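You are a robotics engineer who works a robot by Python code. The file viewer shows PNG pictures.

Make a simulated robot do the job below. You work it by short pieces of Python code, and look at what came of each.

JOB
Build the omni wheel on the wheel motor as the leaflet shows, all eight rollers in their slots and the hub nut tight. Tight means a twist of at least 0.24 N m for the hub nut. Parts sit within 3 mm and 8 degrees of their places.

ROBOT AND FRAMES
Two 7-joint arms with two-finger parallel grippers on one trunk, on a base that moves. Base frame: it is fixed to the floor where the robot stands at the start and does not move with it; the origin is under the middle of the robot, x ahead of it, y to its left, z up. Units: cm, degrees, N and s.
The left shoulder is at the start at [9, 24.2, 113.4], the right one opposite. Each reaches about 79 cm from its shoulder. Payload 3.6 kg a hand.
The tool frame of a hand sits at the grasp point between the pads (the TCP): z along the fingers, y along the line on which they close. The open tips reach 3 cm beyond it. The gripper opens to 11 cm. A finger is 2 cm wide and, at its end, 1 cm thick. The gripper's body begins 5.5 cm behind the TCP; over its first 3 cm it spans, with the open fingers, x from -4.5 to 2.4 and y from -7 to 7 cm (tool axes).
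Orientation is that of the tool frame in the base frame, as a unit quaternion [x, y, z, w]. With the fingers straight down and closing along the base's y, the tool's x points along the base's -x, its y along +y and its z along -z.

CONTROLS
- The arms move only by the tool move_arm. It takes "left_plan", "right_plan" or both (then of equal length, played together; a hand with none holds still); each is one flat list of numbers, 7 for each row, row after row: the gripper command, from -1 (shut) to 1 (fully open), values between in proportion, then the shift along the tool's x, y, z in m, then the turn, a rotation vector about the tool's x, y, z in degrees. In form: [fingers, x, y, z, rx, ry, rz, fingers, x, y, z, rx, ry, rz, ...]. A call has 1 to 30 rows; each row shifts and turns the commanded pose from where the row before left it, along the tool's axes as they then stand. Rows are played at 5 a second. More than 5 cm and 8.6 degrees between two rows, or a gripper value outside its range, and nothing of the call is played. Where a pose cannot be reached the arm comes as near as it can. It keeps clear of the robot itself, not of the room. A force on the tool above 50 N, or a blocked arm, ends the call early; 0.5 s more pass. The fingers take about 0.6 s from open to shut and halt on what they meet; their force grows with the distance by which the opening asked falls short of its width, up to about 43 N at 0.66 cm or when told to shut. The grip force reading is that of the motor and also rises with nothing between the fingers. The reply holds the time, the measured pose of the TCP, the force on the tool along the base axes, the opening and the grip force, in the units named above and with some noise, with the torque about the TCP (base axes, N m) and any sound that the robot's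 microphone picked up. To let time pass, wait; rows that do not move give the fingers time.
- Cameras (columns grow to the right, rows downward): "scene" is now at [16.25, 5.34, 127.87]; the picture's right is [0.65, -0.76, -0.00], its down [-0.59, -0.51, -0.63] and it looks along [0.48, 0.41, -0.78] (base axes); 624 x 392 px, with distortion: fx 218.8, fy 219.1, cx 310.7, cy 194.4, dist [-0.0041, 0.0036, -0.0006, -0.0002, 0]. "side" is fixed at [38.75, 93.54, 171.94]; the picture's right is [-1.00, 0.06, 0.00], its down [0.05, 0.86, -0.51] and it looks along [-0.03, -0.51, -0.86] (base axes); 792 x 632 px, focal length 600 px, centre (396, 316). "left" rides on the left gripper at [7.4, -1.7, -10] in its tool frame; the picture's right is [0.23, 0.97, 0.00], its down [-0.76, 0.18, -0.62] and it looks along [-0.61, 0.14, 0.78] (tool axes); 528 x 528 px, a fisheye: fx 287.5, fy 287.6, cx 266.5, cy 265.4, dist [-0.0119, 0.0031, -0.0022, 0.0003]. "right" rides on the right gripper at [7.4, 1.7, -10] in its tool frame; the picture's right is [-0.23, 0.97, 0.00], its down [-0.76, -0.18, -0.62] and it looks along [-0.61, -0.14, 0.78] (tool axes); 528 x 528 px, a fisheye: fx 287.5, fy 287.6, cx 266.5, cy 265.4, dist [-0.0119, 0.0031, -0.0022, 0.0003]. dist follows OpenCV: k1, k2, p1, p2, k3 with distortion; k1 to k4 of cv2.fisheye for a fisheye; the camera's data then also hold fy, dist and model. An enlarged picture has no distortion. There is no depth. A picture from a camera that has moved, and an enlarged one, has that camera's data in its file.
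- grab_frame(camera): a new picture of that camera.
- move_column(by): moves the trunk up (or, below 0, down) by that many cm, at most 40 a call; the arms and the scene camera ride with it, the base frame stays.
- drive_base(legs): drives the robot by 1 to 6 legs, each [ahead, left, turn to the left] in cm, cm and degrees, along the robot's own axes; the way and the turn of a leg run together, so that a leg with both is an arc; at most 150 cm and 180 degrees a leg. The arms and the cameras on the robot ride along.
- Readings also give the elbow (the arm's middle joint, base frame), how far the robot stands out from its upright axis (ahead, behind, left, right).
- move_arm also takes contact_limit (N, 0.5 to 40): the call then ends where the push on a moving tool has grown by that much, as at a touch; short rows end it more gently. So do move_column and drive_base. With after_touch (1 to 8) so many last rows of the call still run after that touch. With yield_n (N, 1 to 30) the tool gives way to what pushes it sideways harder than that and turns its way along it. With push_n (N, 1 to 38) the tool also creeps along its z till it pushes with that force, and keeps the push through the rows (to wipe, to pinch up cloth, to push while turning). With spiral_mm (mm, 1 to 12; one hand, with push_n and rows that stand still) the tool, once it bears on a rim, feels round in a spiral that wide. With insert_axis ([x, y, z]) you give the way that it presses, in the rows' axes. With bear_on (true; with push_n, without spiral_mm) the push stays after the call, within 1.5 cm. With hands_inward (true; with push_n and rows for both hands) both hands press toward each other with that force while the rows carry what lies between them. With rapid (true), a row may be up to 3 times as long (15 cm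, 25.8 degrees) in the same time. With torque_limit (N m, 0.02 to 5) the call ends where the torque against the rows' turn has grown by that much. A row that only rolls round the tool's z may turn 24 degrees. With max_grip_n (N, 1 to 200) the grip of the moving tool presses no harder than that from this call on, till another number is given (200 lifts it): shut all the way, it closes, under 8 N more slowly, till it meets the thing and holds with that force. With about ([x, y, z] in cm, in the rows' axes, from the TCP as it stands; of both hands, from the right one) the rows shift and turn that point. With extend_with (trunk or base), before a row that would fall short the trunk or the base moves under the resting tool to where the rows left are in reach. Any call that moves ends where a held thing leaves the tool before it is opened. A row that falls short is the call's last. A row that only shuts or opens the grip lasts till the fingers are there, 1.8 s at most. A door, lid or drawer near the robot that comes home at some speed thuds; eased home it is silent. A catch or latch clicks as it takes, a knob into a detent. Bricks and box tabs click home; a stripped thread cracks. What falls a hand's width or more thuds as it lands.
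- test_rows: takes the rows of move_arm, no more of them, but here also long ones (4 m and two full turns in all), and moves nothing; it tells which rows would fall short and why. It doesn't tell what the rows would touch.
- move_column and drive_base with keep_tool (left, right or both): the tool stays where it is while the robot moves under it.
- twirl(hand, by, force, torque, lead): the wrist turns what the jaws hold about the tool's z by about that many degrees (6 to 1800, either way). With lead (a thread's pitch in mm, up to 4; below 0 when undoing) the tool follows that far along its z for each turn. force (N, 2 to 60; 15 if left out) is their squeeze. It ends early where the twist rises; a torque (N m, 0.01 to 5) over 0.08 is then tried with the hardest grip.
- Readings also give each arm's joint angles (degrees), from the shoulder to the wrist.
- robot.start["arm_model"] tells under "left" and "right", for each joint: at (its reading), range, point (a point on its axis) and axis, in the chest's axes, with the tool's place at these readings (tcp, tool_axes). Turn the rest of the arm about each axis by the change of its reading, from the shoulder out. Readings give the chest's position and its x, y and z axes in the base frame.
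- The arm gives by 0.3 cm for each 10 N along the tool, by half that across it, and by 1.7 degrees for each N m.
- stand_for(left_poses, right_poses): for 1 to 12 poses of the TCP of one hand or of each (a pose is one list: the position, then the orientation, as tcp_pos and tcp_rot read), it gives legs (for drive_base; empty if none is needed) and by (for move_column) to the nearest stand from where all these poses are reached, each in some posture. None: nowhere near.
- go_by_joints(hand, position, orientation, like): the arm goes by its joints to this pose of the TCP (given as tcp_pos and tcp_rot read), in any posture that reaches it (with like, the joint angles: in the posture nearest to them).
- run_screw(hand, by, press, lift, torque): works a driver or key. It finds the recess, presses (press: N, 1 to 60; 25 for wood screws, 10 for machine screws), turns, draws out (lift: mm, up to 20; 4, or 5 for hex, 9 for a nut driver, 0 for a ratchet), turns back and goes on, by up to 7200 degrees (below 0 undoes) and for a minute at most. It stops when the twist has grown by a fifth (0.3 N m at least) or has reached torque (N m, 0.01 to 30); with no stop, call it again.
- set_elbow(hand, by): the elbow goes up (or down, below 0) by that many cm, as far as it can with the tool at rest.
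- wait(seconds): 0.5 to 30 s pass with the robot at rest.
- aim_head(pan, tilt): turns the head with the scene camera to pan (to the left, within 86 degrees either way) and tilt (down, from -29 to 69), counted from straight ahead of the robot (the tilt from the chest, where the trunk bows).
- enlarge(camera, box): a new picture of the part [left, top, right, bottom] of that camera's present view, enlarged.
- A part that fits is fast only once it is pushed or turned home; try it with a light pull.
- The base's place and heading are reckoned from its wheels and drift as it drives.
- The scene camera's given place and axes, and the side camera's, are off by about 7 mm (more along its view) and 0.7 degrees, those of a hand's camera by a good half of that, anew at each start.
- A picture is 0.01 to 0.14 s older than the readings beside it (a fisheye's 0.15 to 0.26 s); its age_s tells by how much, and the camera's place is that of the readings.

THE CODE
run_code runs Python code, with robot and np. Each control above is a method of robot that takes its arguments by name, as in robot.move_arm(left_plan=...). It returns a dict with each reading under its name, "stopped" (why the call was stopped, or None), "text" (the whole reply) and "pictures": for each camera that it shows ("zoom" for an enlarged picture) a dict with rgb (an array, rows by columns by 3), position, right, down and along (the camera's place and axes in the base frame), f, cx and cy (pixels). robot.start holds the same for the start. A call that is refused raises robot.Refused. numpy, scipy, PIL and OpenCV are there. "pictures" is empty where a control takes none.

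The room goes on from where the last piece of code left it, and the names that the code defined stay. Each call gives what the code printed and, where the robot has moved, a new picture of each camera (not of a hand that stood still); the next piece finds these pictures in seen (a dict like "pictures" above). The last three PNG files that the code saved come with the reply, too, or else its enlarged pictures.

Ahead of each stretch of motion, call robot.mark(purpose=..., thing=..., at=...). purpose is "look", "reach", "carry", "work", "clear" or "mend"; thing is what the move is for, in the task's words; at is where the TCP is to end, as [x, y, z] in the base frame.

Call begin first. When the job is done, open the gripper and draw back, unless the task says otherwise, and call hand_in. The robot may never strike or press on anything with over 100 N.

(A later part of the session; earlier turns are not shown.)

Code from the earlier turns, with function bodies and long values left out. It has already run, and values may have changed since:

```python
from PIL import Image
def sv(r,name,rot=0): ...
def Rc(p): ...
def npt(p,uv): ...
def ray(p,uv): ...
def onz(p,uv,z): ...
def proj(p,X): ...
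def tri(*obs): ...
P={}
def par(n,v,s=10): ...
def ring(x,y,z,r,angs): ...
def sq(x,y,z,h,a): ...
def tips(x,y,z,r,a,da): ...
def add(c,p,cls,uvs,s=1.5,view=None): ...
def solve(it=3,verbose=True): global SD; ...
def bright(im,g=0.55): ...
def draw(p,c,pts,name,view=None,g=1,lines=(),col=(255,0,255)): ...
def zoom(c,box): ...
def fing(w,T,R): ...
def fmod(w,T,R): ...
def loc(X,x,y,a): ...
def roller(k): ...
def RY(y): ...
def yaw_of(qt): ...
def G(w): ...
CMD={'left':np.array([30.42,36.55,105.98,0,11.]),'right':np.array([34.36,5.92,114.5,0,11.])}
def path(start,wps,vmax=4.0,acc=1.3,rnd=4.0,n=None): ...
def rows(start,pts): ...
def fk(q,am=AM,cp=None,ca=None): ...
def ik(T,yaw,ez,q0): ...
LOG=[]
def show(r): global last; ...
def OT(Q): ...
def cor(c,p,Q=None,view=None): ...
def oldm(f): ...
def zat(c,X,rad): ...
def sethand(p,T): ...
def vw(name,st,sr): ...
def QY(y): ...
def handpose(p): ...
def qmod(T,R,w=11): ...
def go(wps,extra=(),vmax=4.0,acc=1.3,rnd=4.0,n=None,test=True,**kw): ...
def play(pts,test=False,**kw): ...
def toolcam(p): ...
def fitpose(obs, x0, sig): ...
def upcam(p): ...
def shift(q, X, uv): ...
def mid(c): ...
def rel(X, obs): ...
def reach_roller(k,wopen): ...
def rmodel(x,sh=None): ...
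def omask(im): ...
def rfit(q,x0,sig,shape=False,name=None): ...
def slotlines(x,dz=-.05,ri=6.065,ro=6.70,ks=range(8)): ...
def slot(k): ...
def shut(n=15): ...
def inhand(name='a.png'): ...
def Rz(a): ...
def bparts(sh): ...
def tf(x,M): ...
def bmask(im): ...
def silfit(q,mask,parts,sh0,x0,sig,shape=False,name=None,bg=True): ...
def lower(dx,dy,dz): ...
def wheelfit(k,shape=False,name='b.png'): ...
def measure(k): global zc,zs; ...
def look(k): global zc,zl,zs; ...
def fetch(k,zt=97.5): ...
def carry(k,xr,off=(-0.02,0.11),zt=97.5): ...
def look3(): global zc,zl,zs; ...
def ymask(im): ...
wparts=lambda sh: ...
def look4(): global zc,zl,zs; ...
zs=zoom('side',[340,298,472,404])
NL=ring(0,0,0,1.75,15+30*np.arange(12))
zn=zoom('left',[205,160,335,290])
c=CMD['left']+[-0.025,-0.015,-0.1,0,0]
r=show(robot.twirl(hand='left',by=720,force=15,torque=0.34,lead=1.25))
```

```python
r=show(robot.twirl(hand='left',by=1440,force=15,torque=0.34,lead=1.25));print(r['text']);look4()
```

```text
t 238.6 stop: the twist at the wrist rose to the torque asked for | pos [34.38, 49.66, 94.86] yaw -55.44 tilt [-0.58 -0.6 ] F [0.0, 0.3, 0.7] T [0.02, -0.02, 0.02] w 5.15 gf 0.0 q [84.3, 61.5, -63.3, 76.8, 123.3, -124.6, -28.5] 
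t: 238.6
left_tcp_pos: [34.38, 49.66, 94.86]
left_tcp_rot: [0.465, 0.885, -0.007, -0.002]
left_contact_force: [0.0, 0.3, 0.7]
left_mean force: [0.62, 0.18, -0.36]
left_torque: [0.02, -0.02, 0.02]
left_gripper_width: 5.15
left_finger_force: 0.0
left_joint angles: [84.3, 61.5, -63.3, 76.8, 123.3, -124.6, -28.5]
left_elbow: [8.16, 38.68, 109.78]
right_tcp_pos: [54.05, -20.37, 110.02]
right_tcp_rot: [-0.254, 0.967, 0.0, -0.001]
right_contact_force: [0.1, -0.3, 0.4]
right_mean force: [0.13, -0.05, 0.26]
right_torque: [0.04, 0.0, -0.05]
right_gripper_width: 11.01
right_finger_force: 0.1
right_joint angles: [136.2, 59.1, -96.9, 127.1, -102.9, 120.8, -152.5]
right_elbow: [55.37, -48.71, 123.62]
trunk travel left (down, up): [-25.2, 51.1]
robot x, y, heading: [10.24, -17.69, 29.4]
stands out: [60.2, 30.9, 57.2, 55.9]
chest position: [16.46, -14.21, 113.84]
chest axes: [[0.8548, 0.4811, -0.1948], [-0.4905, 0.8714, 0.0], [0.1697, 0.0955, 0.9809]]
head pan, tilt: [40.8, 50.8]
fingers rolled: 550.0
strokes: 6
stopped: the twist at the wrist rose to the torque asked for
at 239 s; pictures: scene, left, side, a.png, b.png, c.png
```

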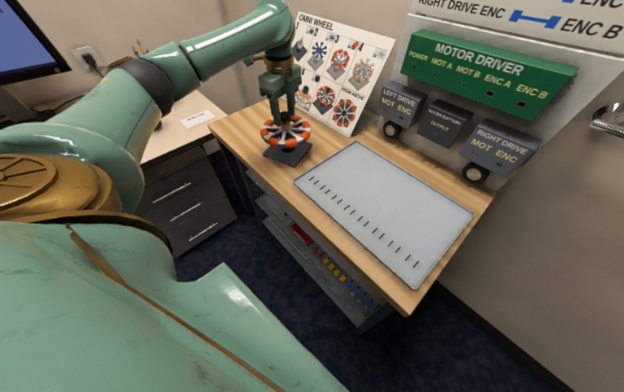

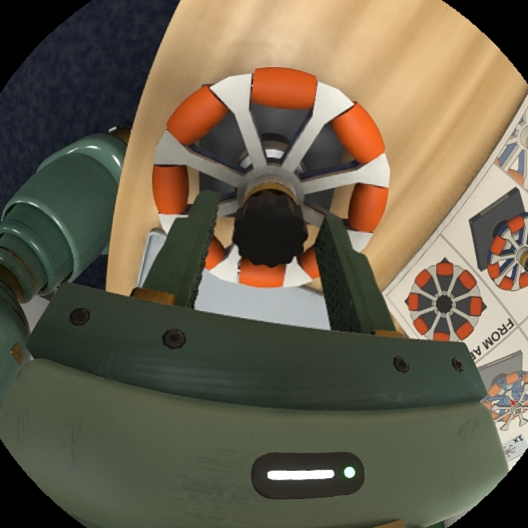

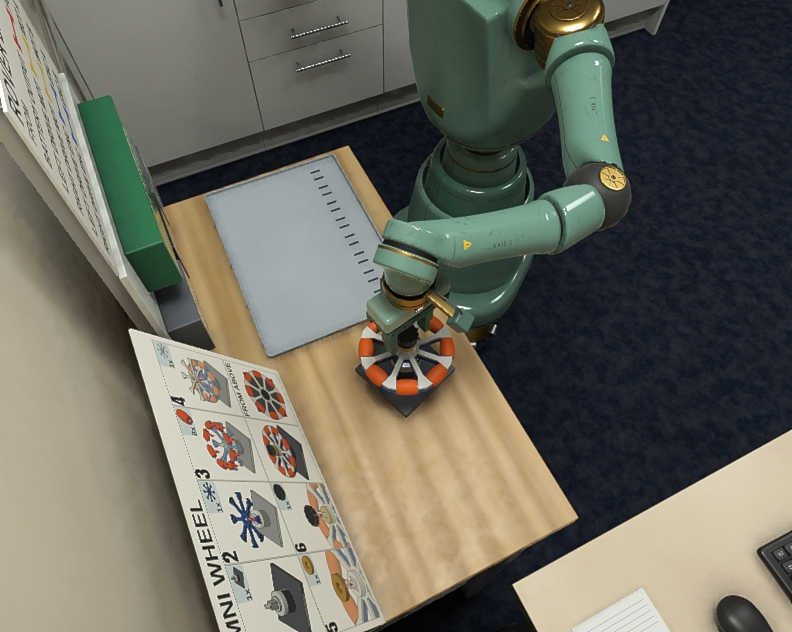

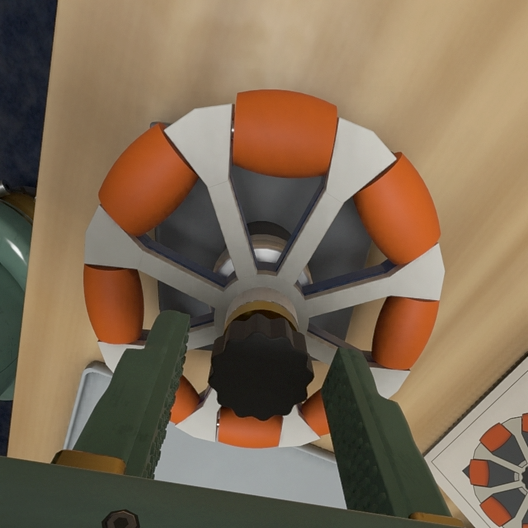

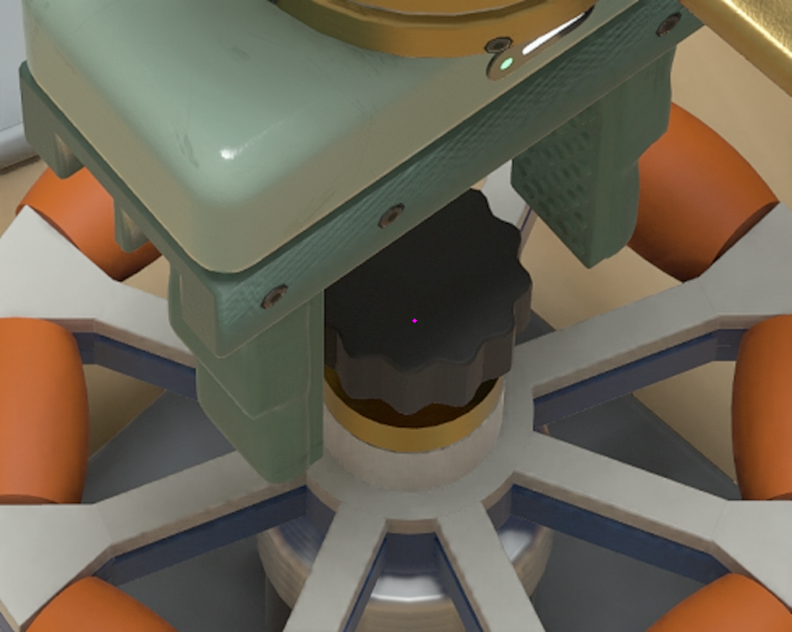

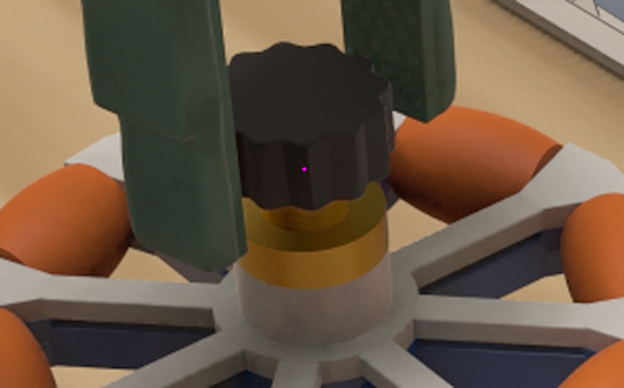

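```python
qc=shift(cor('scene',zc),np.array([[P['sx'],P['sy'],91.0]]),[(307.5,208)])
x=fitpose([(cor('side',zs),NL,[(408,367),(466,360),(510,331),(531,286),(520,232),(484,194),(355,352)]),(qc,NL,[(305,143),(262,139),(348,134),(379,113),(285,42),(326,45),(365,57)])],[P['sx'],P['sy'],93.3,0,0,95],[.03,.03,.5,.2,.2,5])
print('nut underside',x[2]-(P['nz']-P['tz']),'washer top',90.28+P['az']-P['tz'])
draw(zc,'scene',tf(x,NL),'c.png',g=.55,lines=[ring(P['sx'],P['sy'],91.05,1.49,np.arange(0,361,10)),ring(P['sx'],P['sy'],91.05,.82,np.arange(0,361,10))])
```

```text
shift [-0.805 -2.888]
  fit [34.401 49.579 93.439  0.036  0.023 95.433] sd [0.007 0.01  0.011 0.185 0.193 0.266] rms 2.82
nut underside 91.14716738651275 washer top 90.99869141598921
at 239 s; pictures: c.png
```

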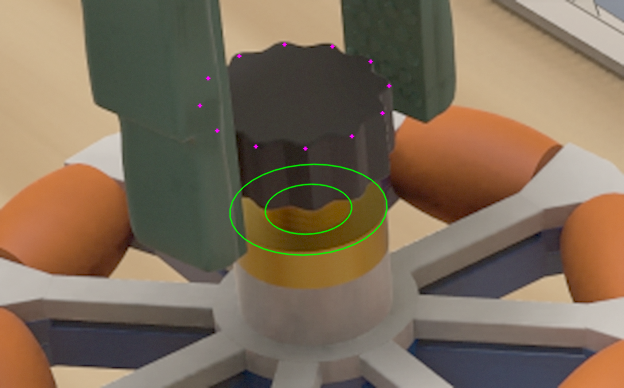

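```python
CMD['left']=np.r_[last['left_tcp_pos'],yaw_of(last['left_tcp_rot']),5.15];c=CMD['left'].copy()
robot.mark(purpose='clear',thing='hub nut',at=[32,36,108])
r=go([[c[0],c[1],104,c[3],7],[32,36,108,c[3]+25,9]],vmax=3.2,acc=.9,rnd=[(4.5,5)])
zs=zoom('side',[340,298,472,420]);draw(zs,'side',[],'a.png',g=.9)
zc=zat('scene',[P['sx'],P['sy'],88.5],11);draw(zc,'scene',[],'b.png',g=.7)
for k in range(8):
    s,ps=slot(k);x_=rfit(cor('side',zs),[*s,88.2,ps,0],[1,1,.01,10,1]);print(k,Rz(-ps)@(x_[:3]-np.r_[s,88.2]),round(x_[3]-ps,1))
print([ (l['t'],[x for x in l['text'].split('\n') if 'sound' in x or 'heard' in x]) for l in LOG if 'sound' in l['text'] or 'heard' in l['text']])
```

```text
t 241.3 stop: None | pos [31.93, 36.09, 108.11] yaw -30.49 tilt [-0.73 -0.51] F [-0.4, 0.1, -0.6] T [0.03, -0.01, -0.01] w 9.03 gf 0.1 q [116.7, 67.2, -83.8, 105.7, 155.7, -139.2, 34.4] 
   cmd [ 32.     36.    108.    -30.436   9.   ] err [-0.07  0.09  0.11]
  roller [ 39.219  53.851  88.2   -48.126  -0.143   1.58    1.185   0.96 ] inliers 0.76
0 [0.017 0.022 0.   ] -0.1
  roller [34.803 56.022 88.2   -2.555 -0.778  1.58   1.185  0.96 ] inliers 0.68
1 [0.016 0.072 0.   ] 0.4
  roller [30.156 54.334 88.2   42.88   0.092  1.58   1.185  0.96 ] inliers 0.81
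2 [-0.01   0.026  0.   ] 0.9
  roller [28.041 49.901 88.2   86.968  0.051  1.58   1.185  0.96 ] inliers 0.76
3 [-0.015  0.037 -0.   ] -0.0
  roller [ 29.808  45.309  88.2   -47.877  -0.062   1.58    1.185   0.96 ] inliers 0.81
4 [ 0.068  0.072 -0.   ] 0.1
  roller [34.151 43.274 88.2   -2.556 -0.459  1.58   1.185  0.96 ] inliers 0.93
5 [0.032 0.067 0.   ] 0.4
  roller [38.743 44.813 88.2   41.153 -0.052  1.58   1.185  0.96 ] inliers 0.78
6 [ 0.001 -0.035 -0.   ] -0.8
  roller [40.774 49.235 88.2   86.353  0.09   1.58   1.185  0.96 ] inliers 0.75
7 [-0.013  0.046  0.   ] -0.6
[]
at 241 s; pictures: scene, left, side, a.png, b.png
```

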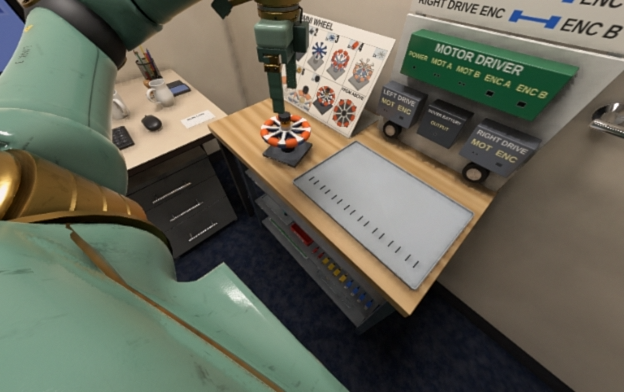

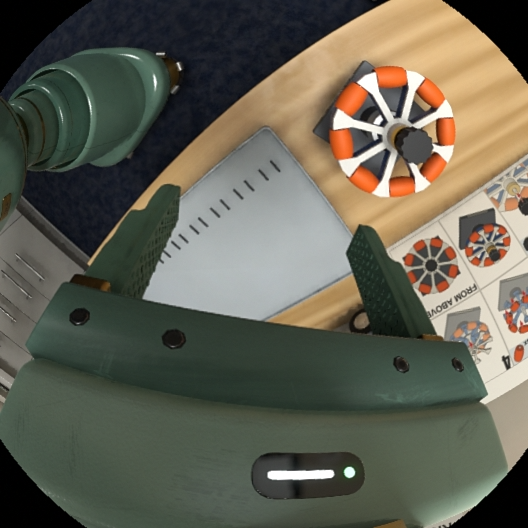

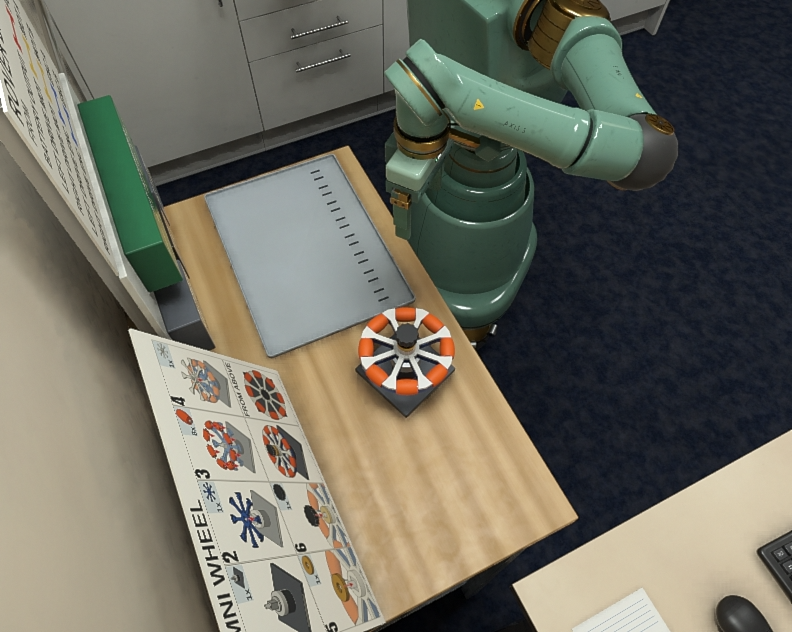

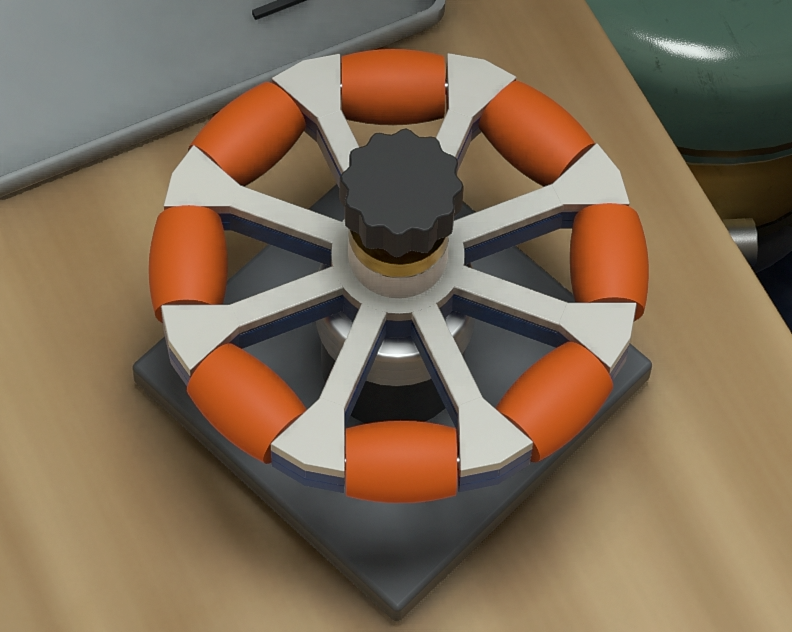

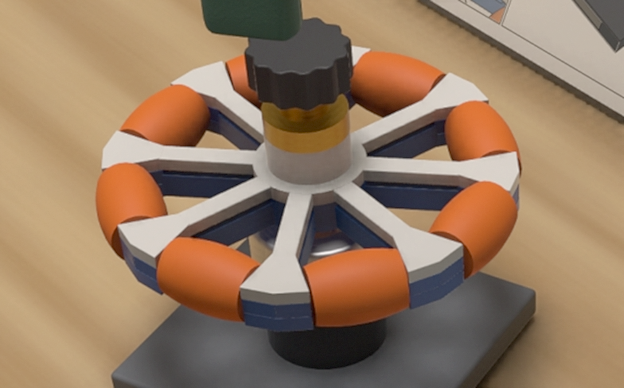

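Request:
hand_in()

```text
Handed in.
```

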